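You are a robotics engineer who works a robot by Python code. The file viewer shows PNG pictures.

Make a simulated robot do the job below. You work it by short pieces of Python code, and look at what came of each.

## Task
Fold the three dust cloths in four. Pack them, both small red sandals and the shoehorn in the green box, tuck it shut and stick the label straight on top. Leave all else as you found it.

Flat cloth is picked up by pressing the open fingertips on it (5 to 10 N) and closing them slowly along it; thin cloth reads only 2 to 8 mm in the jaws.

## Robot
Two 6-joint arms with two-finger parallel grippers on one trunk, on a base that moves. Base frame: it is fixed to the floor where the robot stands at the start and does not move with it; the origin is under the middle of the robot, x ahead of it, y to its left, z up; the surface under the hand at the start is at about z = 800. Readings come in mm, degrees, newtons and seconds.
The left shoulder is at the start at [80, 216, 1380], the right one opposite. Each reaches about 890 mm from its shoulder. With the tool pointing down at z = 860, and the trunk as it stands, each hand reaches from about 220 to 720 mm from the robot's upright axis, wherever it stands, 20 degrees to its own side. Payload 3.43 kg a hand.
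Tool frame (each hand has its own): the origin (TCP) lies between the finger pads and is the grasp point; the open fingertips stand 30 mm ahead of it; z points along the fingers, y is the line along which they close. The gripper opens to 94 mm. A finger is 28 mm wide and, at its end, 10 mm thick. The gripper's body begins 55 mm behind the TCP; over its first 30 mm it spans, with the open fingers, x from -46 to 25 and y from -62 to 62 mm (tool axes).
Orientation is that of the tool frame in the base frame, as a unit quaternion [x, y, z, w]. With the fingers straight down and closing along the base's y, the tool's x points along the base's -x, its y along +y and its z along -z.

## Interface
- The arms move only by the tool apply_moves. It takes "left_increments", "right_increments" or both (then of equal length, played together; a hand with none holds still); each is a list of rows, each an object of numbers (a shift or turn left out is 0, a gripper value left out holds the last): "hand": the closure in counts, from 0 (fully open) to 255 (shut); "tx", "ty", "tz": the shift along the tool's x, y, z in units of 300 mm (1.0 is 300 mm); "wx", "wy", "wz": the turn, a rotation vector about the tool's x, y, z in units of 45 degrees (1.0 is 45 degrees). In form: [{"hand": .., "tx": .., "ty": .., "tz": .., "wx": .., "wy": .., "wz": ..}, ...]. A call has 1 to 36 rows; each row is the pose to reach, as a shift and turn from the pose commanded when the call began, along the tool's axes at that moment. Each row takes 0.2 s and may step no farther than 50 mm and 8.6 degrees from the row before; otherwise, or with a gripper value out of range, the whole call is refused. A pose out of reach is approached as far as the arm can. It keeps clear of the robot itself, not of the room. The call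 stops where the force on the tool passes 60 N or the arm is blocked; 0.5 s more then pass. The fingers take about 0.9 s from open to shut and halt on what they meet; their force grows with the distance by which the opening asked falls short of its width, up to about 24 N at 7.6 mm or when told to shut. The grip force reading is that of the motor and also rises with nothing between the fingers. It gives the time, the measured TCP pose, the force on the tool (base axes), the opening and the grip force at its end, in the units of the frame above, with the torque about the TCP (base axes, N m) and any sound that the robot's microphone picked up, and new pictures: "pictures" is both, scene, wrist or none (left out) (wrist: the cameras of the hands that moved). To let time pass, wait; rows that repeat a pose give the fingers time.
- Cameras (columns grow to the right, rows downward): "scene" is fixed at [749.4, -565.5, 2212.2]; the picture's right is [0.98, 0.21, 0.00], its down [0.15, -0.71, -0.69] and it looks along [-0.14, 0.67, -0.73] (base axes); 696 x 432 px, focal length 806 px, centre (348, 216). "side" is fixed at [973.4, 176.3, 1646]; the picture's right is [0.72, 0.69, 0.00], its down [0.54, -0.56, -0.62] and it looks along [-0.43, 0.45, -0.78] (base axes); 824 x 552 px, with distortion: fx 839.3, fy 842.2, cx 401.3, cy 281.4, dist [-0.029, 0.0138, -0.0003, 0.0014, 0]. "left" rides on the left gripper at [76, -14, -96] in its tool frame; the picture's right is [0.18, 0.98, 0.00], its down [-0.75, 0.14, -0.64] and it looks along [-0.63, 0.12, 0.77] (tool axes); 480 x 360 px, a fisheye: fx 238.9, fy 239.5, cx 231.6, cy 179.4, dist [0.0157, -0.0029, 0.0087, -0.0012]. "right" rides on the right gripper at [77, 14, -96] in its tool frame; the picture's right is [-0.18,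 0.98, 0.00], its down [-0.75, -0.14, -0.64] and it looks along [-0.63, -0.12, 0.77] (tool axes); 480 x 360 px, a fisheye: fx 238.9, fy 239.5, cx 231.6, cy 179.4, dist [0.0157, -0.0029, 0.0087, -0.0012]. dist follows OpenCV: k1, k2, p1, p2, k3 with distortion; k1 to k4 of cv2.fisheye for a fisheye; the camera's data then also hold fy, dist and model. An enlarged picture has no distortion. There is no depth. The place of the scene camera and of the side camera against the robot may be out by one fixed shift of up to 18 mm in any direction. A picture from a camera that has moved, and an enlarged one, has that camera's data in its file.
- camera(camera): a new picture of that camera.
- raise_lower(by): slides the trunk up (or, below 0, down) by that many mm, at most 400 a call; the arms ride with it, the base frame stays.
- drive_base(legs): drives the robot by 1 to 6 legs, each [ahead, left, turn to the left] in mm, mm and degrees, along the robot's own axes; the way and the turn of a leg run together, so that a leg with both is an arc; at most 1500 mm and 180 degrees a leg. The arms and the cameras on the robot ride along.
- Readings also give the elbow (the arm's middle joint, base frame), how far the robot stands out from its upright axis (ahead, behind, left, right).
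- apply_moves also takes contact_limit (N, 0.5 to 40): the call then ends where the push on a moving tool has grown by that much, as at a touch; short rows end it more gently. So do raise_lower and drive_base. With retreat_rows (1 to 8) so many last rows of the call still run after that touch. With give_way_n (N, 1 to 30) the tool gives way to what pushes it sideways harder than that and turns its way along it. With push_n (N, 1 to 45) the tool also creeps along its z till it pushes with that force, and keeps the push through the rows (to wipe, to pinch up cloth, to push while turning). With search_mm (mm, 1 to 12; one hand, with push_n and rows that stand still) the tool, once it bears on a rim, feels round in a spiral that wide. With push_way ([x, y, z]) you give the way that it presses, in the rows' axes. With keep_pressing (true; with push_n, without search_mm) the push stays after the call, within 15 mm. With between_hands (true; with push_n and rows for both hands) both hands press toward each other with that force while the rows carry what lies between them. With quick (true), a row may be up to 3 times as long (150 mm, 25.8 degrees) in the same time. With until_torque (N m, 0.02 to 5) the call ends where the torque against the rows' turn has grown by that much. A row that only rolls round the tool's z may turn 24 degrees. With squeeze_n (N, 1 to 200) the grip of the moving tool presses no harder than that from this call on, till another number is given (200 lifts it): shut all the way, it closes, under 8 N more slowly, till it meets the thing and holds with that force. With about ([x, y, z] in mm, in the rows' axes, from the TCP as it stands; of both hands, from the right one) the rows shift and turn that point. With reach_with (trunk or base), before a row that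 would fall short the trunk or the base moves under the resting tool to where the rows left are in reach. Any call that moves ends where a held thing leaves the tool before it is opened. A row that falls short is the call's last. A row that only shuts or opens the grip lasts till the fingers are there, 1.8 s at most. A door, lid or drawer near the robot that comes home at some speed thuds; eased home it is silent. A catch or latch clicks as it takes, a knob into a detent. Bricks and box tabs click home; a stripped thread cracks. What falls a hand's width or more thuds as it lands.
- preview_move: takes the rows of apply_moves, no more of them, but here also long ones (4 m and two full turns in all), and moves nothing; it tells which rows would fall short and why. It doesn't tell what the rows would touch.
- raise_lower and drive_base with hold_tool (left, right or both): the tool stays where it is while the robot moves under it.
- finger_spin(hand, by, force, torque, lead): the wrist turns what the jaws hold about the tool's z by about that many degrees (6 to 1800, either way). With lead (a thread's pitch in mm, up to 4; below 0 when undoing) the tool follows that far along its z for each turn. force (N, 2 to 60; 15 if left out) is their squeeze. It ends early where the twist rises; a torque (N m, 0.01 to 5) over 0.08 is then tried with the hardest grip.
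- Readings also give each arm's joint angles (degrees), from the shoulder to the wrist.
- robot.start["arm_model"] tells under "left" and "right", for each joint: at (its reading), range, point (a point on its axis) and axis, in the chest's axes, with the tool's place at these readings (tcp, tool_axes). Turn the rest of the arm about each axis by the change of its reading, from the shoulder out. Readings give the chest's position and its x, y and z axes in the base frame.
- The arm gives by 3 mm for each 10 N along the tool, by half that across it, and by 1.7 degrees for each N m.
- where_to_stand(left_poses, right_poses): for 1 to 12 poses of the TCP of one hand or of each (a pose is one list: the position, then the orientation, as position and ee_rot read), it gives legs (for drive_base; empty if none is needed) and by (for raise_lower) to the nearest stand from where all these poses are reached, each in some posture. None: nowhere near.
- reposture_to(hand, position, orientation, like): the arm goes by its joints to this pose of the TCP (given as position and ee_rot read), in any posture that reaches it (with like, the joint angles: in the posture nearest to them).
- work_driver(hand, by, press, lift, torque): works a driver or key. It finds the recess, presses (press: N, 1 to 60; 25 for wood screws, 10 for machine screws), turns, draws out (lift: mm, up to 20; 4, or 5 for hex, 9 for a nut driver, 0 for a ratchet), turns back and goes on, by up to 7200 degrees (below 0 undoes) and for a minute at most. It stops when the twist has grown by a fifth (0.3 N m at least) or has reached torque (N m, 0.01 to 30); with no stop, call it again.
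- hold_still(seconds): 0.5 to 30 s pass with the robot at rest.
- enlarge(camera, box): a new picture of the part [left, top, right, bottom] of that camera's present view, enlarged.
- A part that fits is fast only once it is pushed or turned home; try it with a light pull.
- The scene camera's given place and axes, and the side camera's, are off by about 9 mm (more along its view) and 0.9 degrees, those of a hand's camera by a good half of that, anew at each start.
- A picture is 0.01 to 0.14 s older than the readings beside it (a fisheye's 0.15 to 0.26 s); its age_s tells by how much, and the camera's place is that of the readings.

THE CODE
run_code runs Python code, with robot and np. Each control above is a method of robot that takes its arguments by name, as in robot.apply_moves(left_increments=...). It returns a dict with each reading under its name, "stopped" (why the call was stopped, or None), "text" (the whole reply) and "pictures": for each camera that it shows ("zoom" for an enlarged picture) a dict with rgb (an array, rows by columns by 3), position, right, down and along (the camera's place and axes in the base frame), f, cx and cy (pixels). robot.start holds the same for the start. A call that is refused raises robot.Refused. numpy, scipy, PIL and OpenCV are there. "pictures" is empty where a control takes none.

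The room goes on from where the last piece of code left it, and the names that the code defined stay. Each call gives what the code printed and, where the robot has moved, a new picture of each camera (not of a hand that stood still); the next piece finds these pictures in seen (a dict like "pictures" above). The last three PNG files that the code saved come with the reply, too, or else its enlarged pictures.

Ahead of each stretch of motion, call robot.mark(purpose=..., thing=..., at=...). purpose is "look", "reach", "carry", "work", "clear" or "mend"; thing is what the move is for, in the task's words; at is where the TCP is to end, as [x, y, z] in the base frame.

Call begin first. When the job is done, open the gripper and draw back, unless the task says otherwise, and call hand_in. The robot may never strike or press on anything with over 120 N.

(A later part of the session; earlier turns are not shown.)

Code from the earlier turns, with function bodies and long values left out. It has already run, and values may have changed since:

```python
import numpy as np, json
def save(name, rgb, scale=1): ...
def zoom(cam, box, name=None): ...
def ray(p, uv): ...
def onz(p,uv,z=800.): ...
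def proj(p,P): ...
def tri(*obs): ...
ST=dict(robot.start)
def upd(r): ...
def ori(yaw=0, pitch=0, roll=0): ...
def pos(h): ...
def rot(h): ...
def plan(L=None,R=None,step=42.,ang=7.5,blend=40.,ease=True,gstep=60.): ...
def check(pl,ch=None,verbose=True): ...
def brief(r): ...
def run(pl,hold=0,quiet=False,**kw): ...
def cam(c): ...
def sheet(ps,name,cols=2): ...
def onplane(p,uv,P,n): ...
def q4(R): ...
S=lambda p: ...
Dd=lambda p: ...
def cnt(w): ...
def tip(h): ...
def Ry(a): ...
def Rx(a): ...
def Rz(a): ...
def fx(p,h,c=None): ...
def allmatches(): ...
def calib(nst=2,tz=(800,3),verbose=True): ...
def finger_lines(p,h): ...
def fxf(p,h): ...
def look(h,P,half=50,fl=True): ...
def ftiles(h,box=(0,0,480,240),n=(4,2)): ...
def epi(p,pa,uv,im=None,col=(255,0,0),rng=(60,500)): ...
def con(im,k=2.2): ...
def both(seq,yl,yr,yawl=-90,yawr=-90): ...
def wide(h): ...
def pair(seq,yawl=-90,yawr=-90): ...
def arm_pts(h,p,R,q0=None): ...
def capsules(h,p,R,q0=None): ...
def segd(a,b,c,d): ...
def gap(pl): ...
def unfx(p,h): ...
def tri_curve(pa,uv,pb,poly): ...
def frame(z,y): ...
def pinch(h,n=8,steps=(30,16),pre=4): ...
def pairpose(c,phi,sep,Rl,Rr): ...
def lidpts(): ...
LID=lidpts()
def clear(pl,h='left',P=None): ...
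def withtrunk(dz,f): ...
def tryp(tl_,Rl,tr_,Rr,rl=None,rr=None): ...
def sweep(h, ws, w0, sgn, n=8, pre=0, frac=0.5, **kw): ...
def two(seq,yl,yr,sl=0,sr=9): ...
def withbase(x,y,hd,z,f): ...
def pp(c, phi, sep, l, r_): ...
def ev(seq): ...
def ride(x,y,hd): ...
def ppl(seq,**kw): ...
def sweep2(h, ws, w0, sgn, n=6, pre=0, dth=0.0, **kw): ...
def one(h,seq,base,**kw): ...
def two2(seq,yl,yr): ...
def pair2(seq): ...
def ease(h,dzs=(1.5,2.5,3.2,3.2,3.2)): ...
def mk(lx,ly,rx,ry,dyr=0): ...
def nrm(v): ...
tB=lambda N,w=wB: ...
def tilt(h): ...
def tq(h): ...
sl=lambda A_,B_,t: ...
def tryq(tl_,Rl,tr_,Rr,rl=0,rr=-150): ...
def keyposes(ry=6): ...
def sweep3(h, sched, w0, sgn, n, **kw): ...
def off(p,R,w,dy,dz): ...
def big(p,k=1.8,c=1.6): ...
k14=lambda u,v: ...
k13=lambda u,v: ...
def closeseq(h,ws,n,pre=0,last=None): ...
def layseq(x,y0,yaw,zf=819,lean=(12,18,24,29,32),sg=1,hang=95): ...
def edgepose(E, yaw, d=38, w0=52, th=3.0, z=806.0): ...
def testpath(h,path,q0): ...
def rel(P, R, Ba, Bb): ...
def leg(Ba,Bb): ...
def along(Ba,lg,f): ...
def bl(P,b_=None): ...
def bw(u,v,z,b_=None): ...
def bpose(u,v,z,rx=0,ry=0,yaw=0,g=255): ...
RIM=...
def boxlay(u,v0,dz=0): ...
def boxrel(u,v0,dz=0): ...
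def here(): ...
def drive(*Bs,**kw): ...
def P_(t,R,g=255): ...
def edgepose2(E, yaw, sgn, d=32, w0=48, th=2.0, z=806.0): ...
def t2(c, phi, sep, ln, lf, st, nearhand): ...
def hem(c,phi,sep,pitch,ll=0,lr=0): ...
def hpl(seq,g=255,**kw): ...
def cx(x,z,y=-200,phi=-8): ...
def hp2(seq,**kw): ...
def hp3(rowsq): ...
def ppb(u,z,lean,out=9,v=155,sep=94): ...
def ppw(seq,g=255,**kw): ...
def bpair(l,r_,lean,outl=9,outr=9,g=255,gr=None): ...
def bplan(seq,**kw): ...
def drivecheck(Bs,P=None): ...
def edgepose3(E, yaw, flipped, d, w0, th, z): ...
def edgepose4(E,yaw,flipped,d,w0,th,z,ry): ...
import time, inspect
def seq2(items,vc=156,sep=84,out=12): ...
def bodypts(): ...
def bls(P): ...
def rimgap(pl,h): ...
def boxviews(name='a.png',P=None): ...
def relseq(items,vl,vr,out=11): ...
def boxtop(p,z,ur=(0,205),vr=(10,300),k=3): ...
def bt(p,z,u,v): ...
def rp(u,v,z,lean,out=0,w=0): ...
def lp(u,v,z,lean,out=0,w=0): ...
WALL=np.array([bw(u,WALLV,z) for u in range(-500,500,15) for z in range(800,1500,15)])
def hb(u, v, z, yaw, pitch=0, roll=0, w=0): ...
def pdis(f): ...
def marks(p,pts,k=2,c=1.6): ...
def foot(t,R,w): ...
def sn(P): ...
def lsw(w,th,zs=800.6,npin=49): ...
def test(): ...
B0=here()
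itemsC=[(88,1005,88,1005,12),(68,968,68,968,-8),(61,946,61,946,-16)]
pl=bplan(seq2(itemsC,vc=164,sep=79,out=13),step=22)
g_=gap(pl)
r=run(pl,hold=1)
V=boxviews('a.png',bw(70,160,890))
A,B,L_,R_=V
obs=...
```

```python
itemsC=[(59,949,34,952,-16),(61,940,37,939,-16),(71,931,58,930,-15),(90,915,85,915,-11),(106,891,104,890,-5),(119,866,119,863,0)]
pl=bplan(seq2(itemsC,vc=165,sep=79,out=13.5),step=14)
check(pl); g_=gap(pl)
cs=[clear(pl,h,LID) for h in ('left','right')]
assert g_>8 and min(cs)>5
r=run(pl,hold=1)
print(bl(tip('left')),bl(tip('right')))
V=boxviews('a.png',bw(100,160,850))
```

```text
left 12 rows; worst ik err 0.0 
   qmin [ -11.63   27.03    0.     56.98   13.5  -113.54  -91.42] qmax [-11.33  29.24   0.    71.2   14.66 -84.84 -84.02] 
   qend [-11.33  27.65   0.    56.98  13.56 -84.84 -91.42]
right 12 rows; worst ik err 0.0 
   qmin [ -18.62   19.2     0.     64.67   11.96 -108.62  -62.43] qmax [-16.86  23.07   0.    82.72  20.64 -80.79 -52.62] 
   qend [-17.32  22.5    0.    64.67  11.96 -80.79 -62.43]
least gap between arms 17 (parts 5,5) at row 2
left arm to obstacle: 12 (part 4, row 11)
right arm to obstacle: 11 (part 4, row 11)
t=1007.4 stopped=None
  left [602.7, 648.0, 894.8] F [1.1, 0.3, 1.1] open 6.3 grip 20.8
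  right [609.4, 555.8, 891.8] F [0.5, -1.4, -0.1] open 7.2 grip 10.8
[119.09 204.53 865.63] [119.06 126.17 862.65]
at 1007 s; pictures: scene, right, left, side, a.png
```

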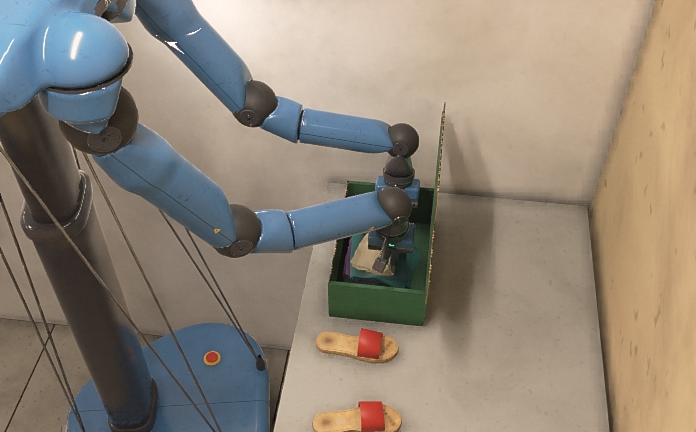

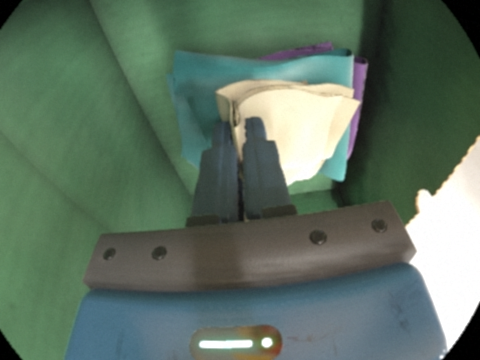

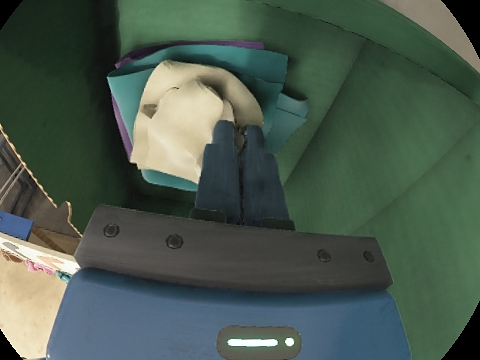

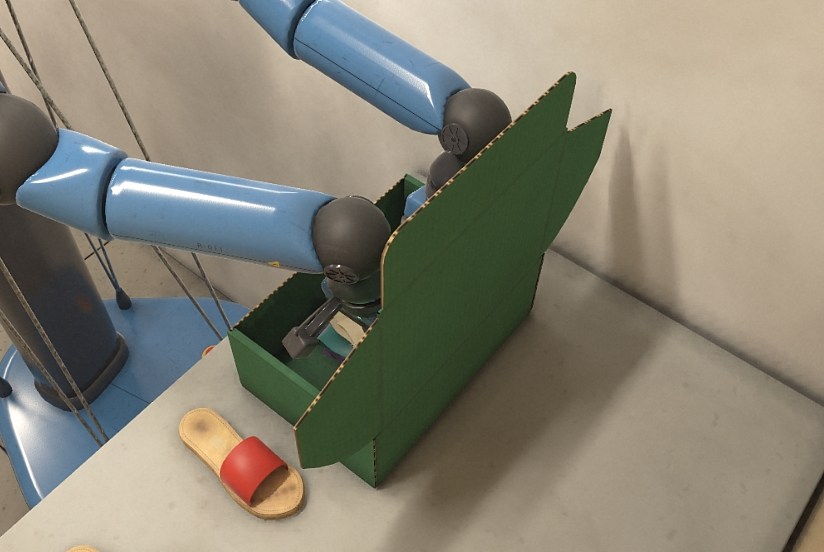

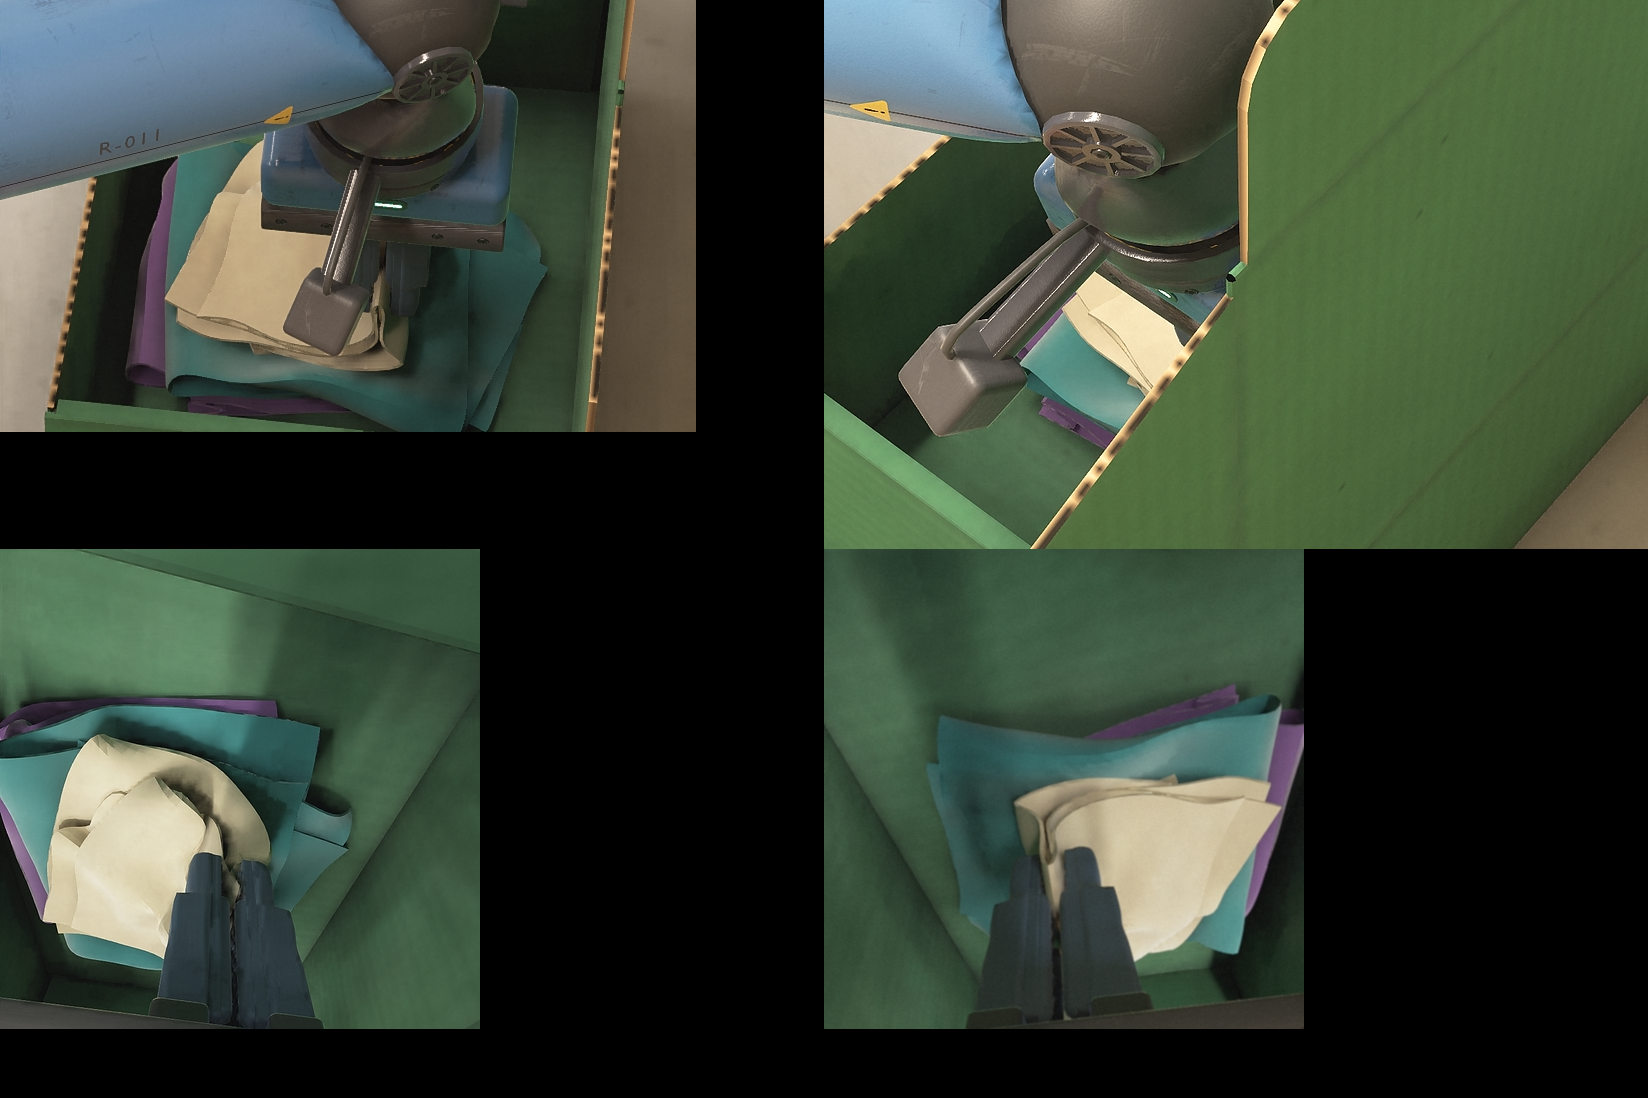

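```python
y3=zoom('left',[125,50,275,200]); y4=zoom('right',[205,55,375,195])
sc=cam('scene'); c=proj(S(sc),bw(80,150,835)); y1=zoom('scene',[int(c[0]-30),int(c[1]-24),int(c[0]+30),int(c[1]+22)])
def gm(z,g=1.5,c=1.8):
    im=z['rgb'].astype(float); return con((255*(im/255)**g).clip(0,255).astype(np.uint8),c)
save('a.png',gm(y3),2); save('b.png',gm(y4),2); save('c.png',gm(y1,1.0),2)
```

```text
at 1007 s; pictures: a.png, b.png, c.png
```

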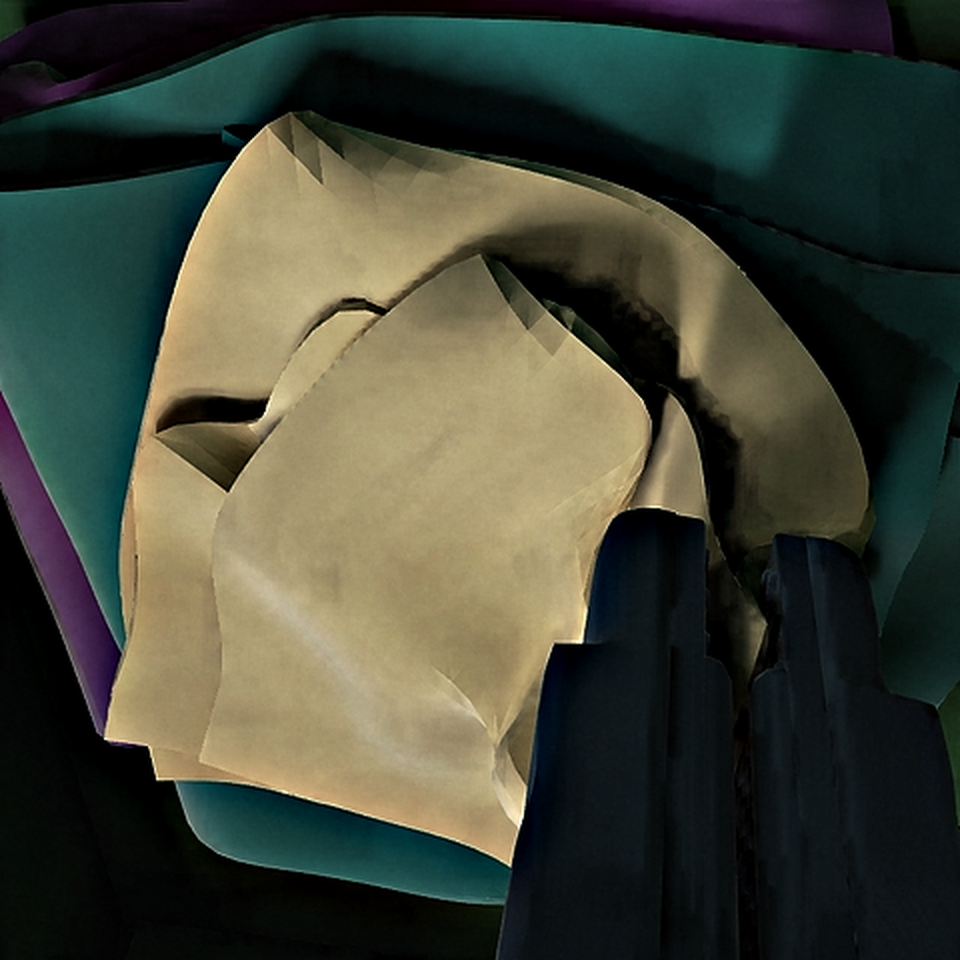

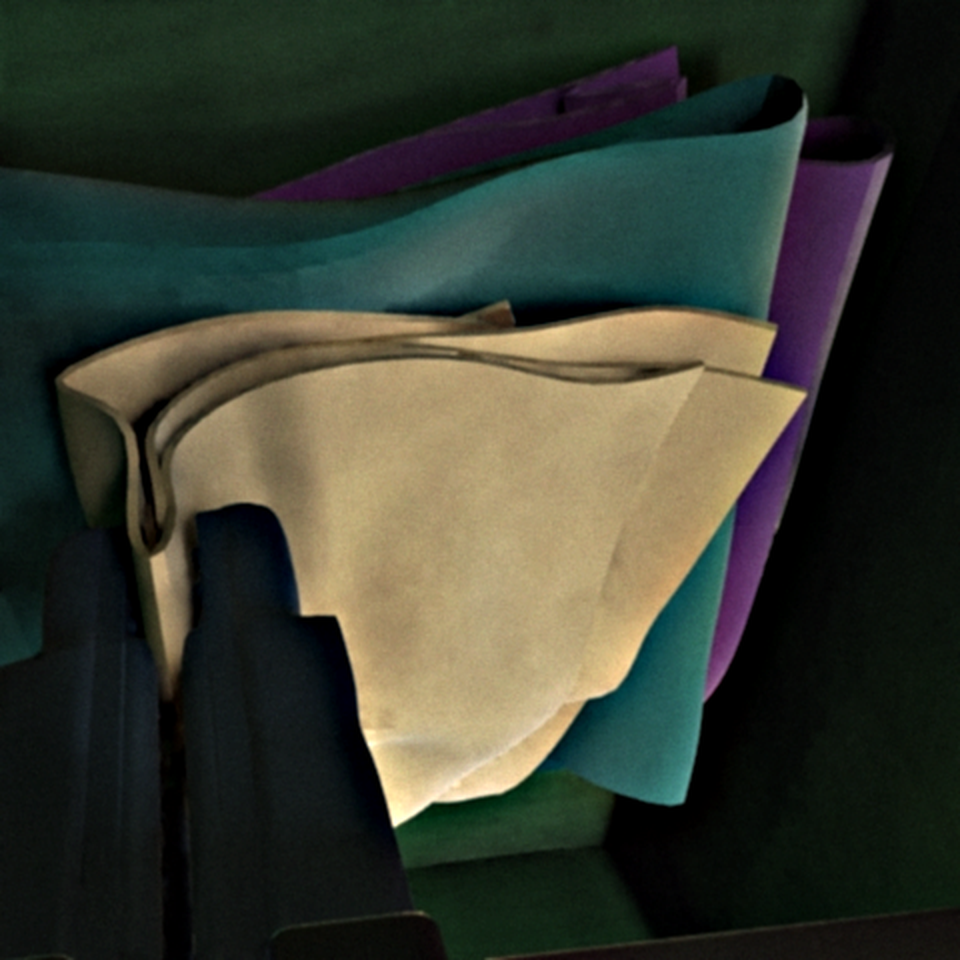

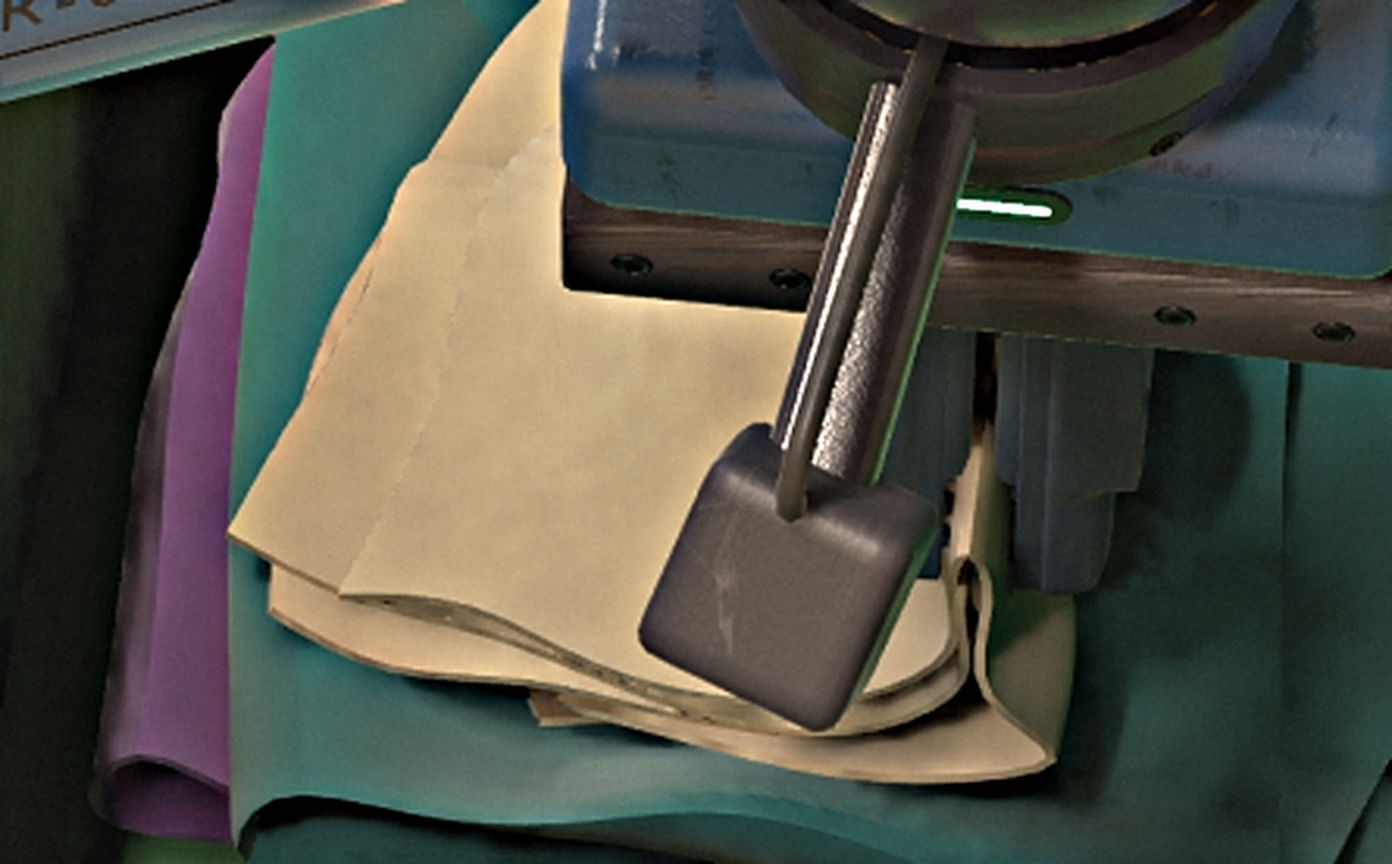

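```python
rs=relseq([(121,866,121,863,1,20),(126,867,126,864,4,36),(131,871,131,868,8,52),(134,884,134,882,11,62),(130,908,130,906,13,64),(118,940,118,940,16,64),(100,965,100,965,19,64)],205,124,out=13)
rows=[bpair(*x) for x in rs]
pl={'left':[x[0] for x in rows],'right':[x[1] for x in rows]}
check(pl); g_=gap(pl); cs=[clear(pl,h,LID) for h in ('left','right')]; cr=[clear(pl,h,RIM) for h in ('left','right')]
assert g_>8 and min(cs)>5 and min(cr)>3
robot.mark(purpose='clear',thing='cream dust cloth',at=[float(x) for x in bw(90,164,993)])
r=run(pl,hold=1,squeeze_n=200)
l=fx(zoom('left',[140,0,320,180]),'left'); r_=fx(zoom('right',[160,0,340,180]),'right')
sc=cam('scene'); c=proj(S(sc),bw(100,160,835)); a=S(zoom('scene',[int(c[0]-48),int(c[1]-36),int(c[0]+48),int(c[1]+36)]))
save('a.png',np.hstack([boxtop(p,838) for p in (a,l,r_)]))
```

```text
left 7 rows; worst ik err 0.0 
   qmin [-11.5   11.26   0.    57.84  13.   -89.39 -92.32] qmax [-11.5   27.18   0.    97.1   13.2  -80.08 -90.14] 
   qend [-11.5   11.26   0.    97.1   13.   -89.39 -90.14]
right 7 rows; worst ik err 0.0 
   qmin [-23.71   9.55   0.    65.26   0.05 -86.06 -62.3 ] qmax [-17.48  22.18   0.    99.38  11.02 -76.22 -56.96] 
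   qend [-23.71   9.55   0.    99.38   0.05 -86.06 -56.96]
least gap between arms 21 (parts 5,5) at row 5
left arm to obstacle: 12 (part 4, row 0)
right arm to obstacle: 11 (part 4, row 0)
left arm to obstacle: 36 (part 4, row 0)
right arm to obstacle: 33 (part 4, row 0)
t=1010.0 stopped=None
  left [573.9, 645.8, 992.9] F [1.2, 0.6, 0.2] open 64.5 grip 0.0
  right [580.8, 551.6, 992.9] F [-0.3, -1.8, -0.2] open 64.5 grip 0.1
at 1010 s; pictures: scene, right, left, side, a.png
```

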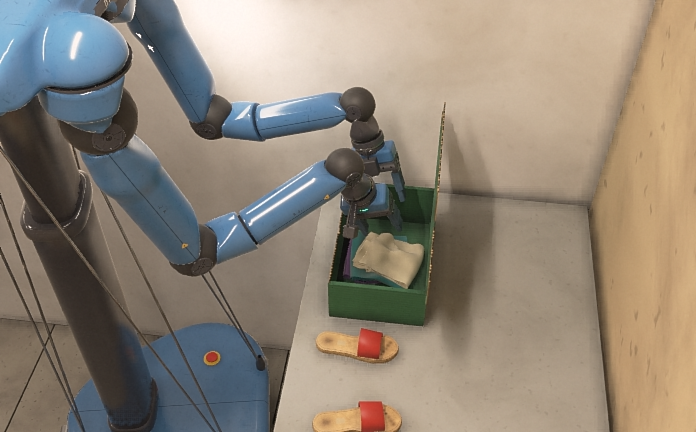

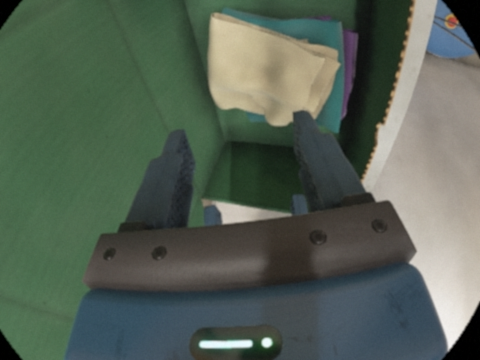

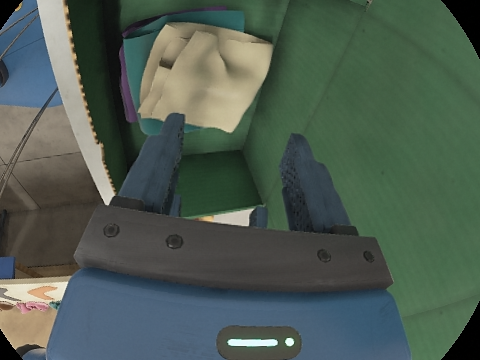

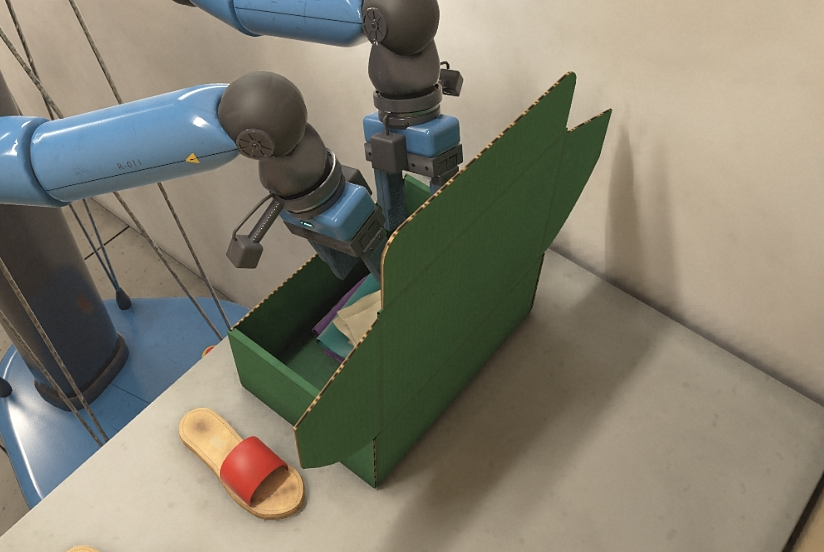

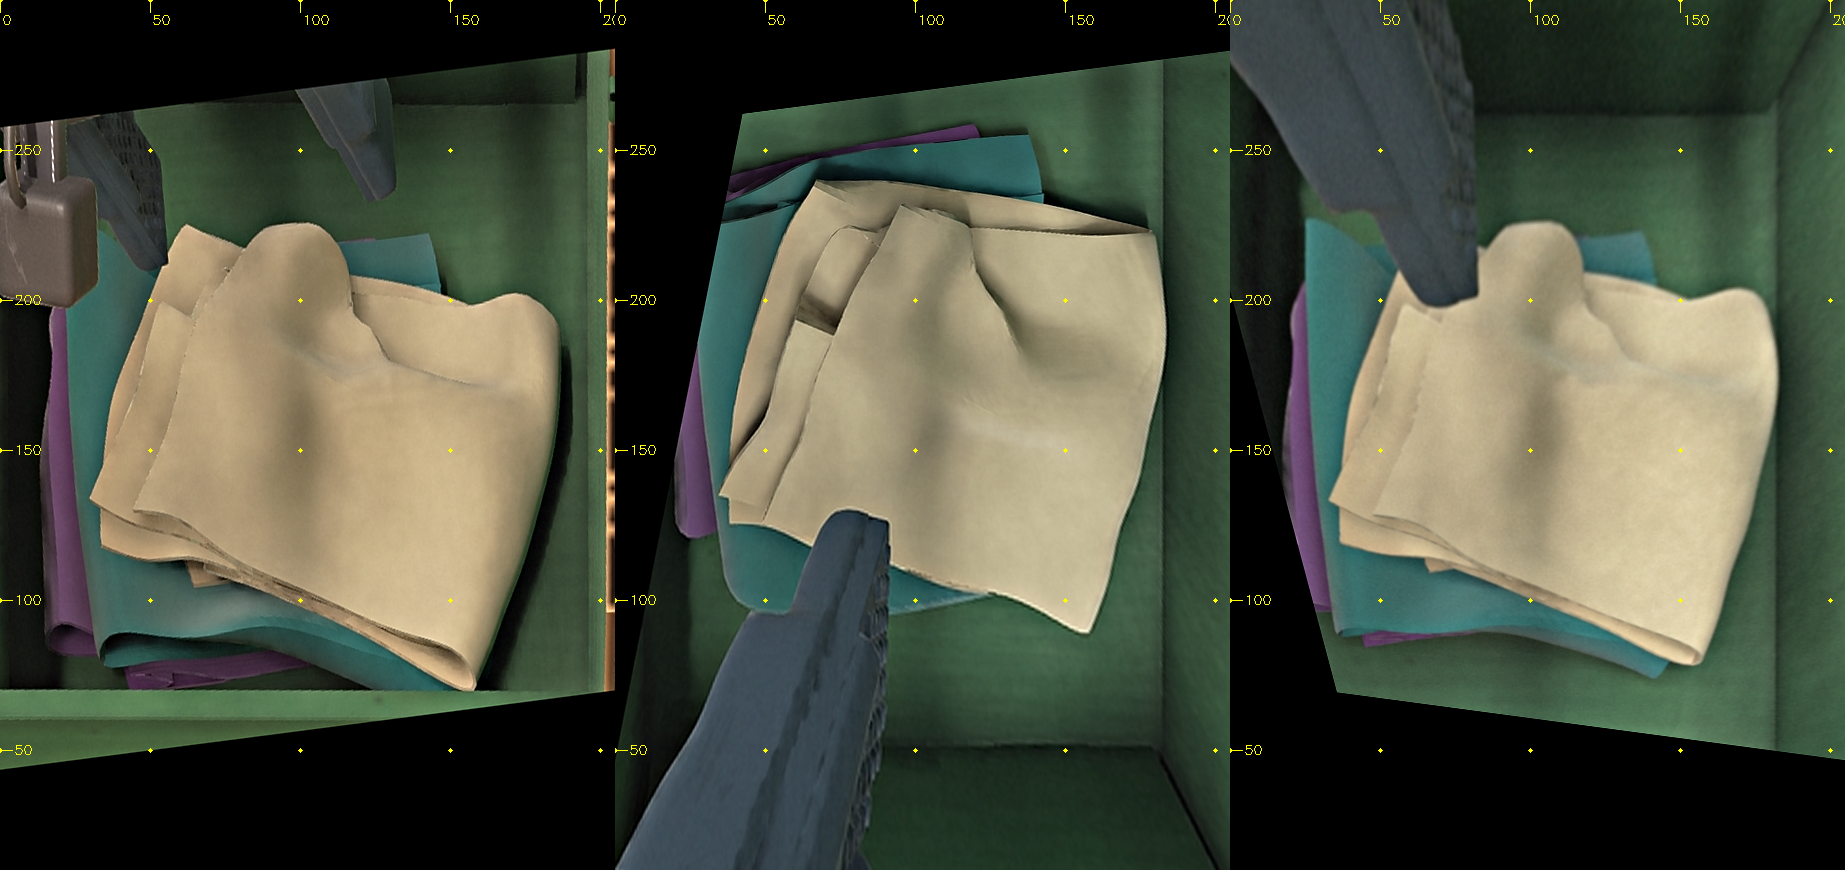

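```python
for k,vv in {'hump':[(101,224),(104,228),(101,225)],'c3':[(30,134),(35,135),(33,134)],'fold r':[(157,71),(157,89),(156,79)],'low crease':[(62,225),(67,239),None],'c4':[(45,130),(50,128),(48,128)]}.items():
    t=tri(*[(p,bt(p,838,*uv)) for p,uv in zip((a,l,r_),vv) if uv]); print(k,np.round(bl(t[0]),1),np.round(t[1],1))
s1=S(zoom('scene',[305,315,409,379])); s2=S(zoom('scene',[305,380,409,432])); d1=Dd(zoom('side',[165,395,321,530]))
sheet([s1,d1,s2],'a.png',cols=2)
```

```text
hump [102.3 226.9 835.7] [1.5 2.3 0.8]
c3 [ 32.6 134.3 837.4] [2.6 2.3 0.3]
fold r [159.2  80.2 829. ] [2.9 1.9 1.2]
low crease [ 64.4 235.2 827.3] [3.4 3.4]
c4 [ 47.7 128.3 839. ] [2.6 2.3 0.8]
at 1010 s; pictures: a.png
```

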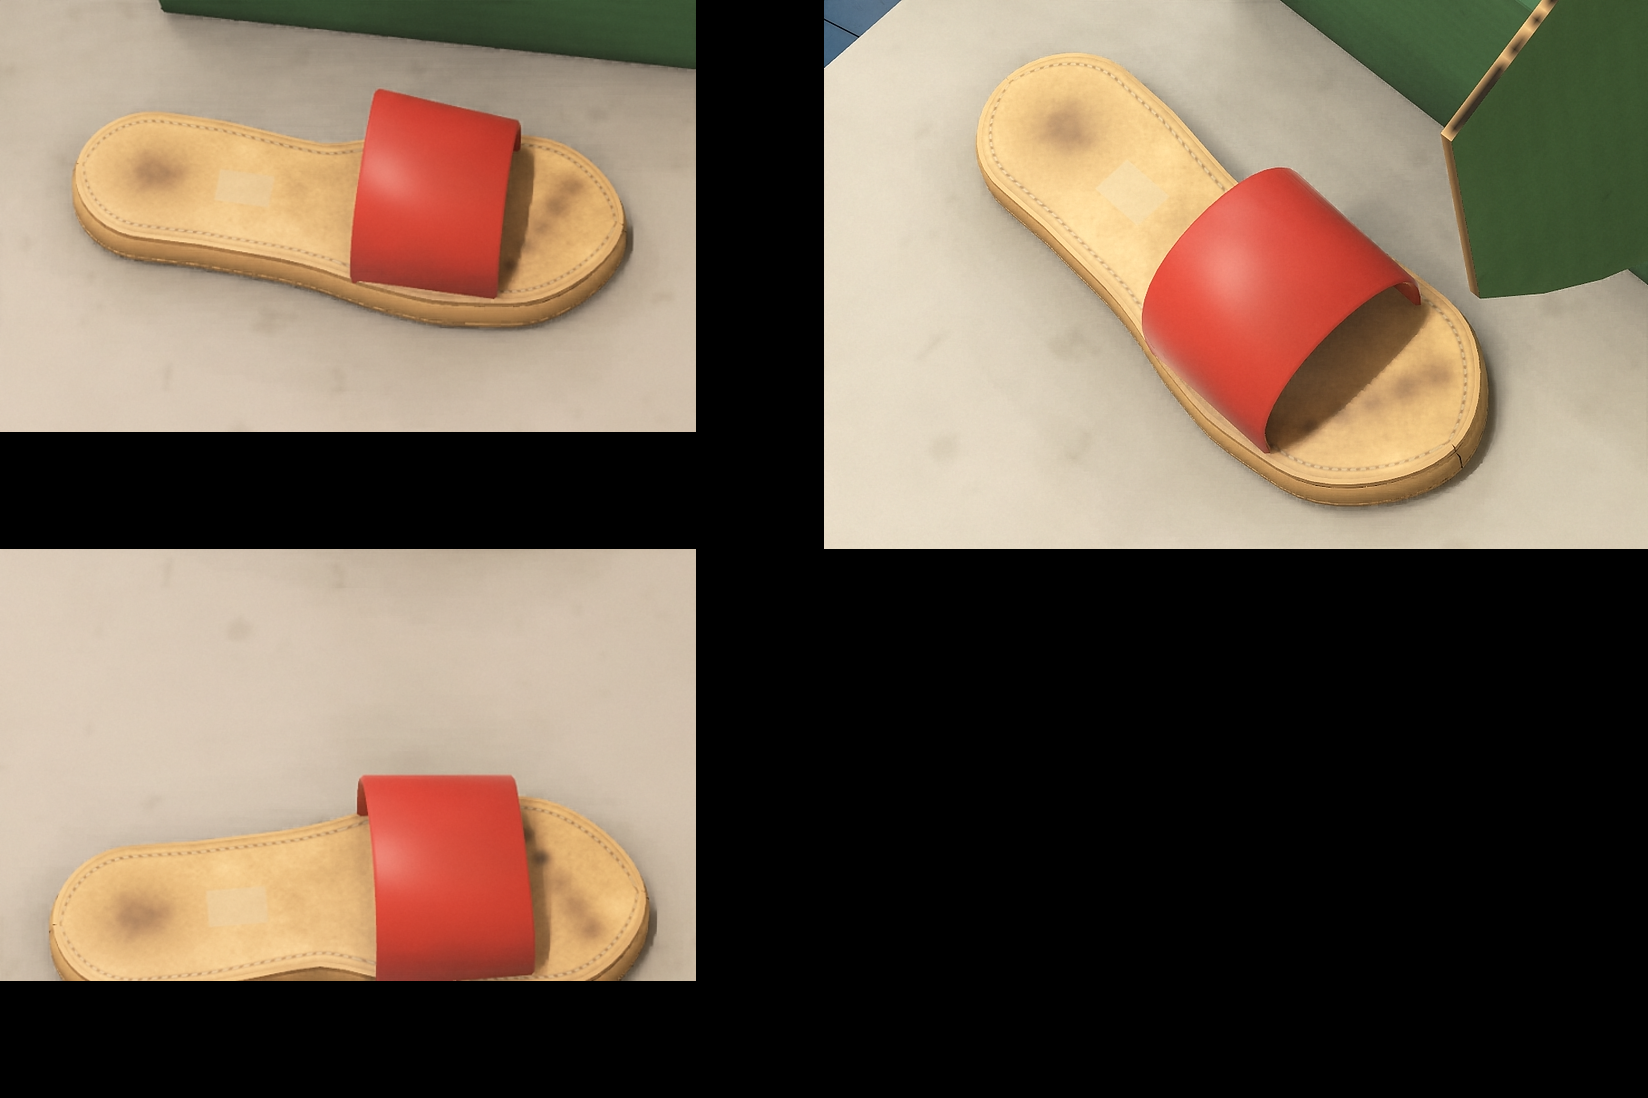

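```python
for nm,ua,ub in [('toe mark',(623,229),(629,445)),('heel spot',(152,173),(243,127)),('strap front near foot',(497,297),(444,452)),('strap front far foot',(518,150),(596,304)),('strap rear near foot',(352,280),(326,352)),('sticker',(245,188),(308,191))]:
    t=tri((s1,ua),(d1,ub)); print(nm,np.round(t[0],1),np.round(t[1],1))
print('heel end',onz(s1,(77,165),814))
# strap edges: intersect image curves with the vertical planes through the feet
ax1=onz(s1,(623,229),814)-onz(s1,(77,165),814); ax1[2]=0; L1=np.linalg.norm(ax1); ax1/=L1; print(L1,np.degrees(np.arctan2(ax1[1],ax1[0])))
Pf=tri((s1,(497,297)),(d1,(444,452)))[0]; Pr=tri((s1,(352,280)),(d1,(326,352)))[0]
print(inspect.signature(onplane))
for uv in [(441,425),(455,385),(490,335),(530,302),(570,283),(594,290)]: print('front',np.round(onplane(d1,uv,Pf,ax1),1))
for uv in [(318,320),(330,275),(365,228),(410,188),(452,168)]: print('rear',np.round(onplane(d1,uv,Pr,ax1),1))
print('sandal 2', [np.round(onz(s2,uv,814),1) for uv in [(54,376),(646,350),(533,424),(358,265),(378,430)]])
```

```text
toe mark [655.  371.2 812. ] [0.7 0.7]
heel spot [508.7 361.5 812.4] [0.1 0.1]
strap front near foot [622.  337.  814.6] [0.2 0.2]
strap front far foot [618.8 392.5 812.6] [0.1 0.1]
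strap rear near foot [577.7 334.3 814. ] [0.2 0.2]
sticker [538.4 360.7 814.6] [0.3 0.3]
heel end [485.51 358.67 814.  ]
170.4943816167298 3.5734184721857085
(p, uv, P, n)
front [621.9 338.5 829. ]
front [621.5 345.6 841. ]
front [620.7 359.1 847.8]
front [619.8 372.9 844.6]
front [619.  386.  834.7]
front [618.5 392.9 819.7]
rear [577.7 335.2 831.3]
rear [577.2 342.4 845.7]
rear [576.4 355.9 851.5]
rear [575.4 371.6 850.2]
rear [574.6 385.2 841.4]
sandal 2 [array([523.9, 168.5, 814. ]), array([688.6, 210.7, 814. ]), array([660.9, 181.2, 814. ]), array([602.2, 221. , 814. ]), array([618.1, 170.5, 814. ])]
at 1010 s; pictures: none, as the robot has not moved
```

```python
def hp(x,y,z,yaw,pitch=0,roll=0,w=0): return P_(np.array([x,y,z],float),Rz(yaw)@Rx(roll)@Ry(pitch)@ori(0),cnt(w))
SA1=(598.2,364.5,93.8); SA2=(631.6,201.3,104.4)
def strap(SA,z,w,pit=12):
    y=np.radians(SA[2]); k=(848-z)*np.tan(np.radians(pit)) if z<848 else 0
    return hp(SA[0]+k*np.cos(y),SA[1]+k*np.sin(y),z,SA[2],pit,0,w)
pl=plan(L=[lp(70,225,1005,24,12,64),hb(35,240,1045,-96,8,30,64),hb(15,245,1070,-102,6,34,64)],R=[rp(98,55,962,13,13,66),hp(597,385,938,94,12,-3,68),strap(SA1,872,68)],step=42)
check(pl); g_=gap(pl); cs=[clear(pl,'right',LID),clear(pl,'right',RIM),clear(pl,'left',WALL)]
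print([np.round(bl(p+R[:,2]*30)) for p,R,g in pl['right']])
pl2={'right':[strap(SA1,826,68)]}; clear(pl2,'right',LID); clear(pl2,'right',RIM)
```

```text
left 7 rows; worst ik err 0.0 
   qmin [ -10.96   -3.58    0.    101.47   12.75  -96.38 -104.97] qmax [ -3.89   9.39   0.   130.91  16.68 -90.52 -90.31] 
   qend [  -3.89   -3.58    0.    130.91   16.68  -96.38 -104.97]
right 7 rows; worst ik err 0.0 
   qmin [ -20.92    6.61    0.     87.44    1.96 -100.16  -82.34] qmax [  5.12   8.57   0.   102.97  11.93 -88.02 -59.09] 
   qend [  5.12   7.69   0.    87.44  11.93 -93.61 -82.34]
least gap between arms 47 (parts 5,5) at row 0
right arm to obstacle: 37 (part 4, row 6)
right arm to obstacle: 29 (part 7, row 3)
left arm to obstacle: 38 (part 6, row 6)
[array([ 99., 104., 964.]), array([ 98.,  64., 962.]), array([ 97.,  25., 955.]), array([ 96., -14., 946.]), array([ 94., -49., 927.]), array([ 94., -65., 891.]), array([ 94., -71., 872.])]
right arm to obstacle: 38 (part 3, row 0)
right arm to obstacle: 39 (part 5, row 0)
at 1010 s; pictures: none, as the robot has not moved
```

```python
robot.mark(purpose='reach',thing='first small red sandal',at=[float(x) for x in strap(SA1,826,68)[0]])
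r=run(pl,hold=0)
zr=fx(zoom('right',[120,0,360,240]),'right')
p,R,g=strap(SA1,826,68); t=p+R[:,2]*30
pts=foot(t-R[:,2]*22,R,68)
save('a.png',marks(zr,pts,c=1.0))
```

```text
t=1012.0 stopped=None
  left [480.7, 680.0, 1094.1] F [-0.1, 1.0, -0.2] open 64.5 grip 0.1
  right [599.5, 358.2, 901.4] F [1.2, -1.4, 0.6] open 67.5 grip 0.0
at 1012 s; pictures: scene, right, left, side, a.png
```

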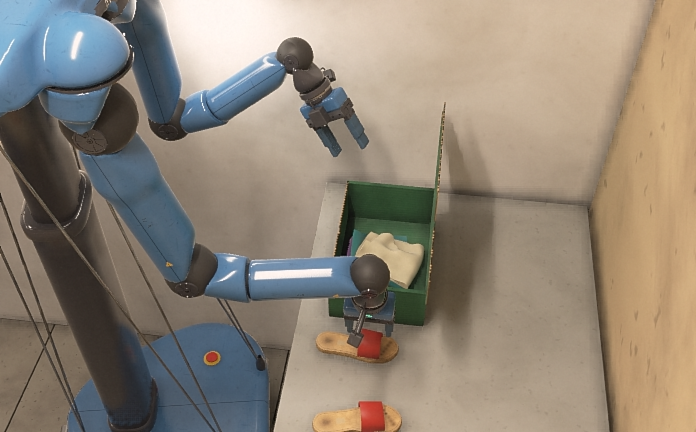

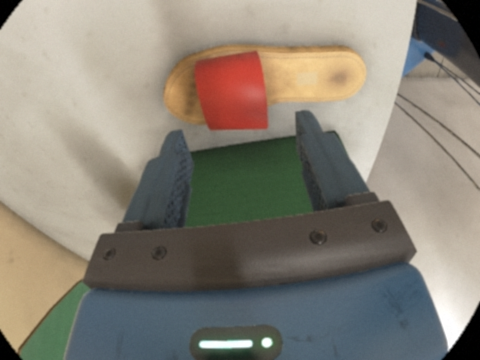

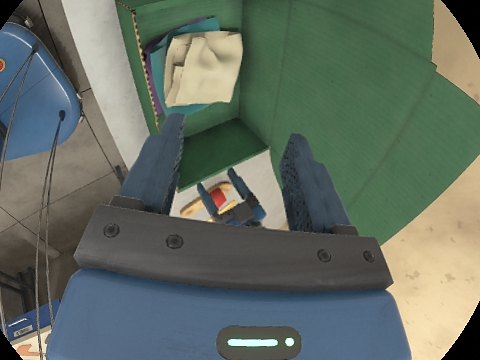

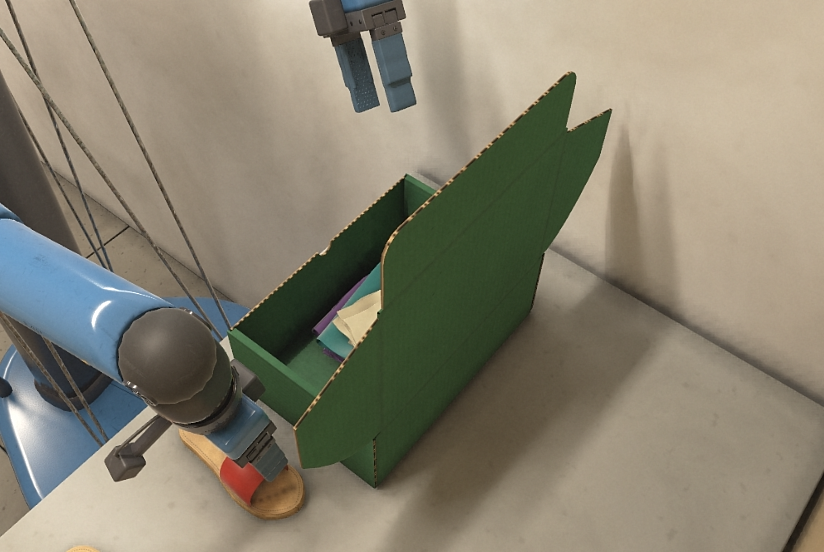

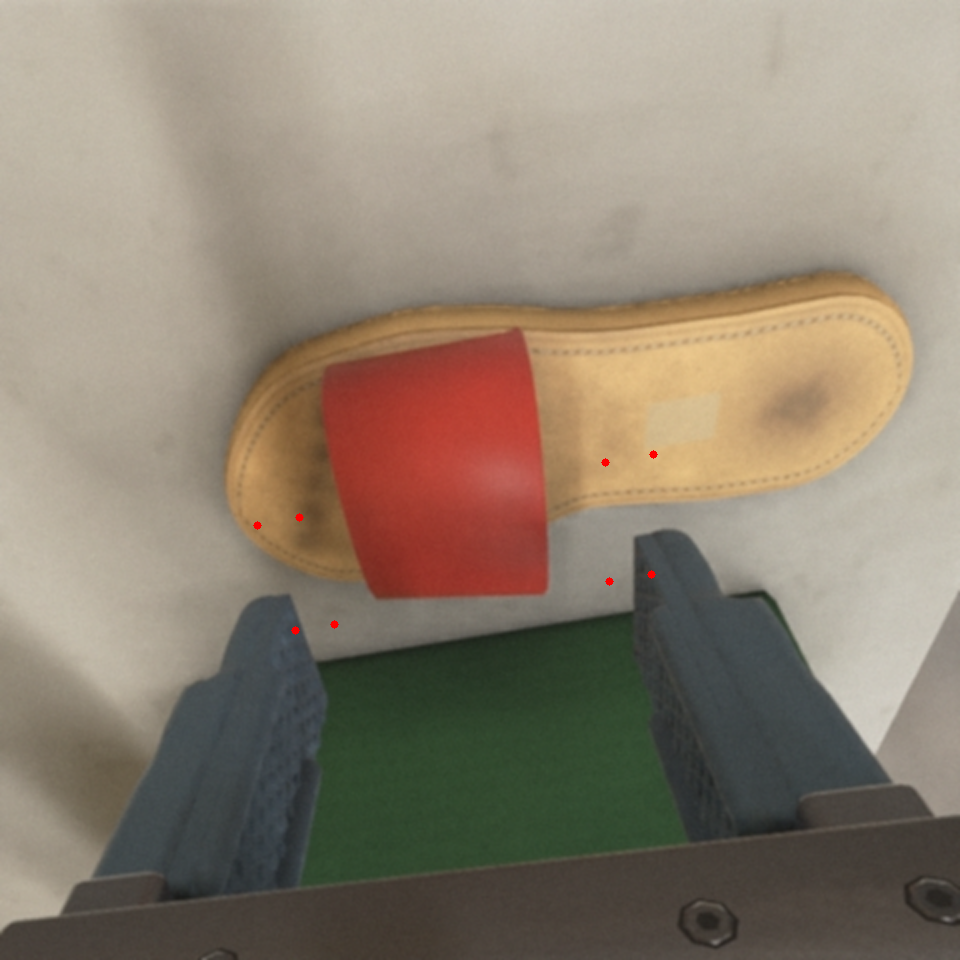

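```python
r=run({'right':[strap(SA1,852,66),strap(SA1,834,62),strap(SA1,826,58)]})
p0,R0=pos('right'),rot('right')
r=run({'right':[(p0,R0,255)]})
print(ST['right_opening'])
assert 36<ST['right_opening']<50
robot.mark(purpose='carry',thing='first small red sandal',at=[float(x) for x in hb(140,137,862,0,12)[0]])
def gb(u,v,z,yaw,pitch=12,roll=0): p,R,g=hb(u,v,z,yaw,pitch,roll); return (p,R,255)
pl=plan(R=[gb(94,-70,880,90),gb(96,-58,965,82),gb(108,20,985,50),gb(130,115,965,8),gb(140,137,915,0),gb(140,137,888,0)],step=42)
check(pl); n=len(pl['right']); g_=gap({**pl,'left':[(pos('left'),rot('left'),80)]*n}); clear(pl,'right',LID); clear(pl,'right',RIM)
# sandal outline in the tool frame
def sandal_pts(SA,heel,toe):
    ax=np.r_[np.array(toe[:2])-np.array(heel[:2]),0]; L=np.linalg.norm(ax); ax/=L; sd=np.array([-ax[1],ax[0],0])
    return np.array([np.r_[heel[:2],z]+ax*s+sd*w for s,ww in [(0,10),(20,27),(60,27),(100,32),(135,34),(160,22),(L,8)] for w in (-ww,ww) for z in (800,814)])
SP=(sandal_pts(SA1,(485.5,358.7),(655,371))-pos('right'))@rot('right')
for p,R,g in pl['right']:
    Q=bls(p+SP@R.T); print(np.round(Q.min(0)),np.round(Q.max(0)))
```

```text
t=1013.1 stopped=None
  left [479.9, 679.6, 1094.9] F [0.1, 0.6, 0.2] open 64.5 grip 0.1
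  right [597.9, 363.2, 855.4] F [1.1, -0.3, 0.6] open 57.6 grip 0.0
t=1014.3 stopped=None
  left [480.2, 679.7, 1094.5] F [0.3, 0.6, 0.4] open 64.5 grip 0.1
  right [597.9, 363.3, 855.7] F [0.4, 0.9, 1.4] open 44.7 grip 24.1
44.7
right 17 rows; worst ik err 0.0 
   qmin [ -25.54    7.77    0.     66.73   -7.28 -106.22  -82.94] qmax [  4.71  24.25   0.   103.53  12.   -81.42  37.53] 
   qend [-25.54  24.25   0.    66.73  -7.28 -81.42  37.53]
least gap between arms 73 (parts 7,6) at row 15
right arm to obstacle: 32 (part 5, row 16)
right arm to obstacle: 46 (part 7, row 15)
[ -19. -104.  820.] [151. -36. 834.]
[ -18. -105.  859.] [152. -37. 873.]
[ -18. -102.  898.] [153. -33. 913.]
[-16. -88. 932.] [155. -12. 946.]
[-13. -78. 941.] [156.  11. 956.]
[ -7. -64. 948.] [157.  36. 962.]
[  0. -50. 952.] [157.  62. 966.]
[  9. -36. 954.] [157.  87. 968.]
[ 20. -22. 954.] [158. 112. 968.]
[ 32.  -7. 953.] [159. 136. 967.]
[ 43.   7. 950.] [160. 160. 964.]
[ 55.  20. 947.] [159. 182. 961.]
[ 68.  34. 943.] [162. 201. 957.]
[ 81.  46. 937.] [163. 216. 951.]
[ 96.  66. 918.] [167. 237. 932.]
[103.  79. 881.] [171. 249. 896.]
[103.  80. 862.] [171. 250. 876.]
at 1014 s; pictures: scene, right, side
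```

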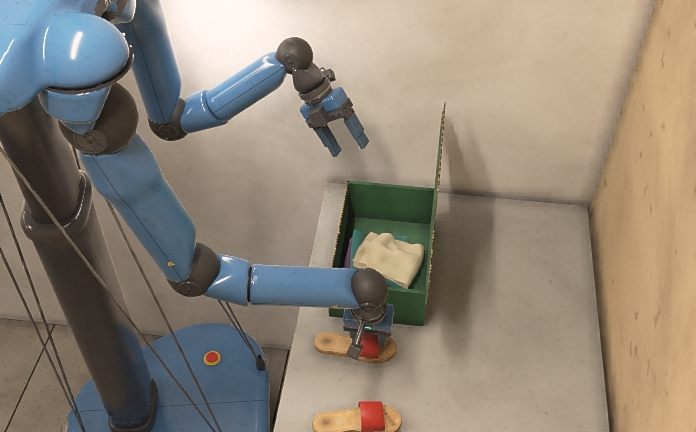

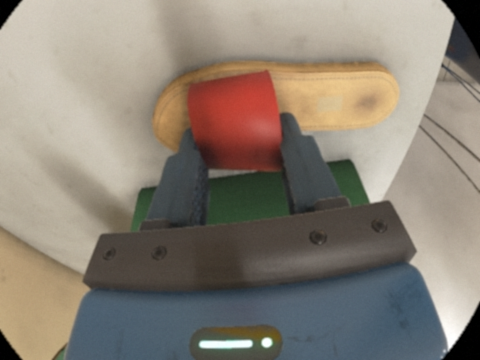

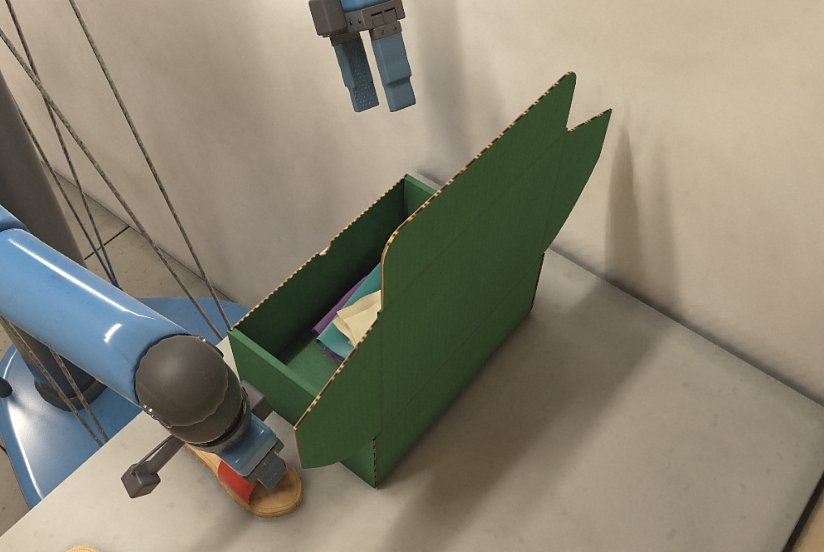

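```python
r=run(pl,hold=0)
def inbox(name='a.png',z=850):
    sc=cam('scene'); c=proj(S(sc),bw(100,160,850)); a=S(zoom('scene',[int(c[0]-60),int(c[1]-42),int(c[0]+60),int(c[1]+42)]))
    l=fx(zoom('left',[120,0,290,150]),'left')
    sheet([a,l],name); return a,l
a,l=inbox()
```

```text
t=1018.8 stopped=None
  left [480.3, 679.6, 1094.5] F [-0.5, 0.3, 0.3] open 64.5 grip 0.1
  right [622.1, 575.4, 916.4] F [0.6, 0.3, -0.2] open 44.7 grip 24.5
at 1019 s; pictures: scene, right, side, a.png
```

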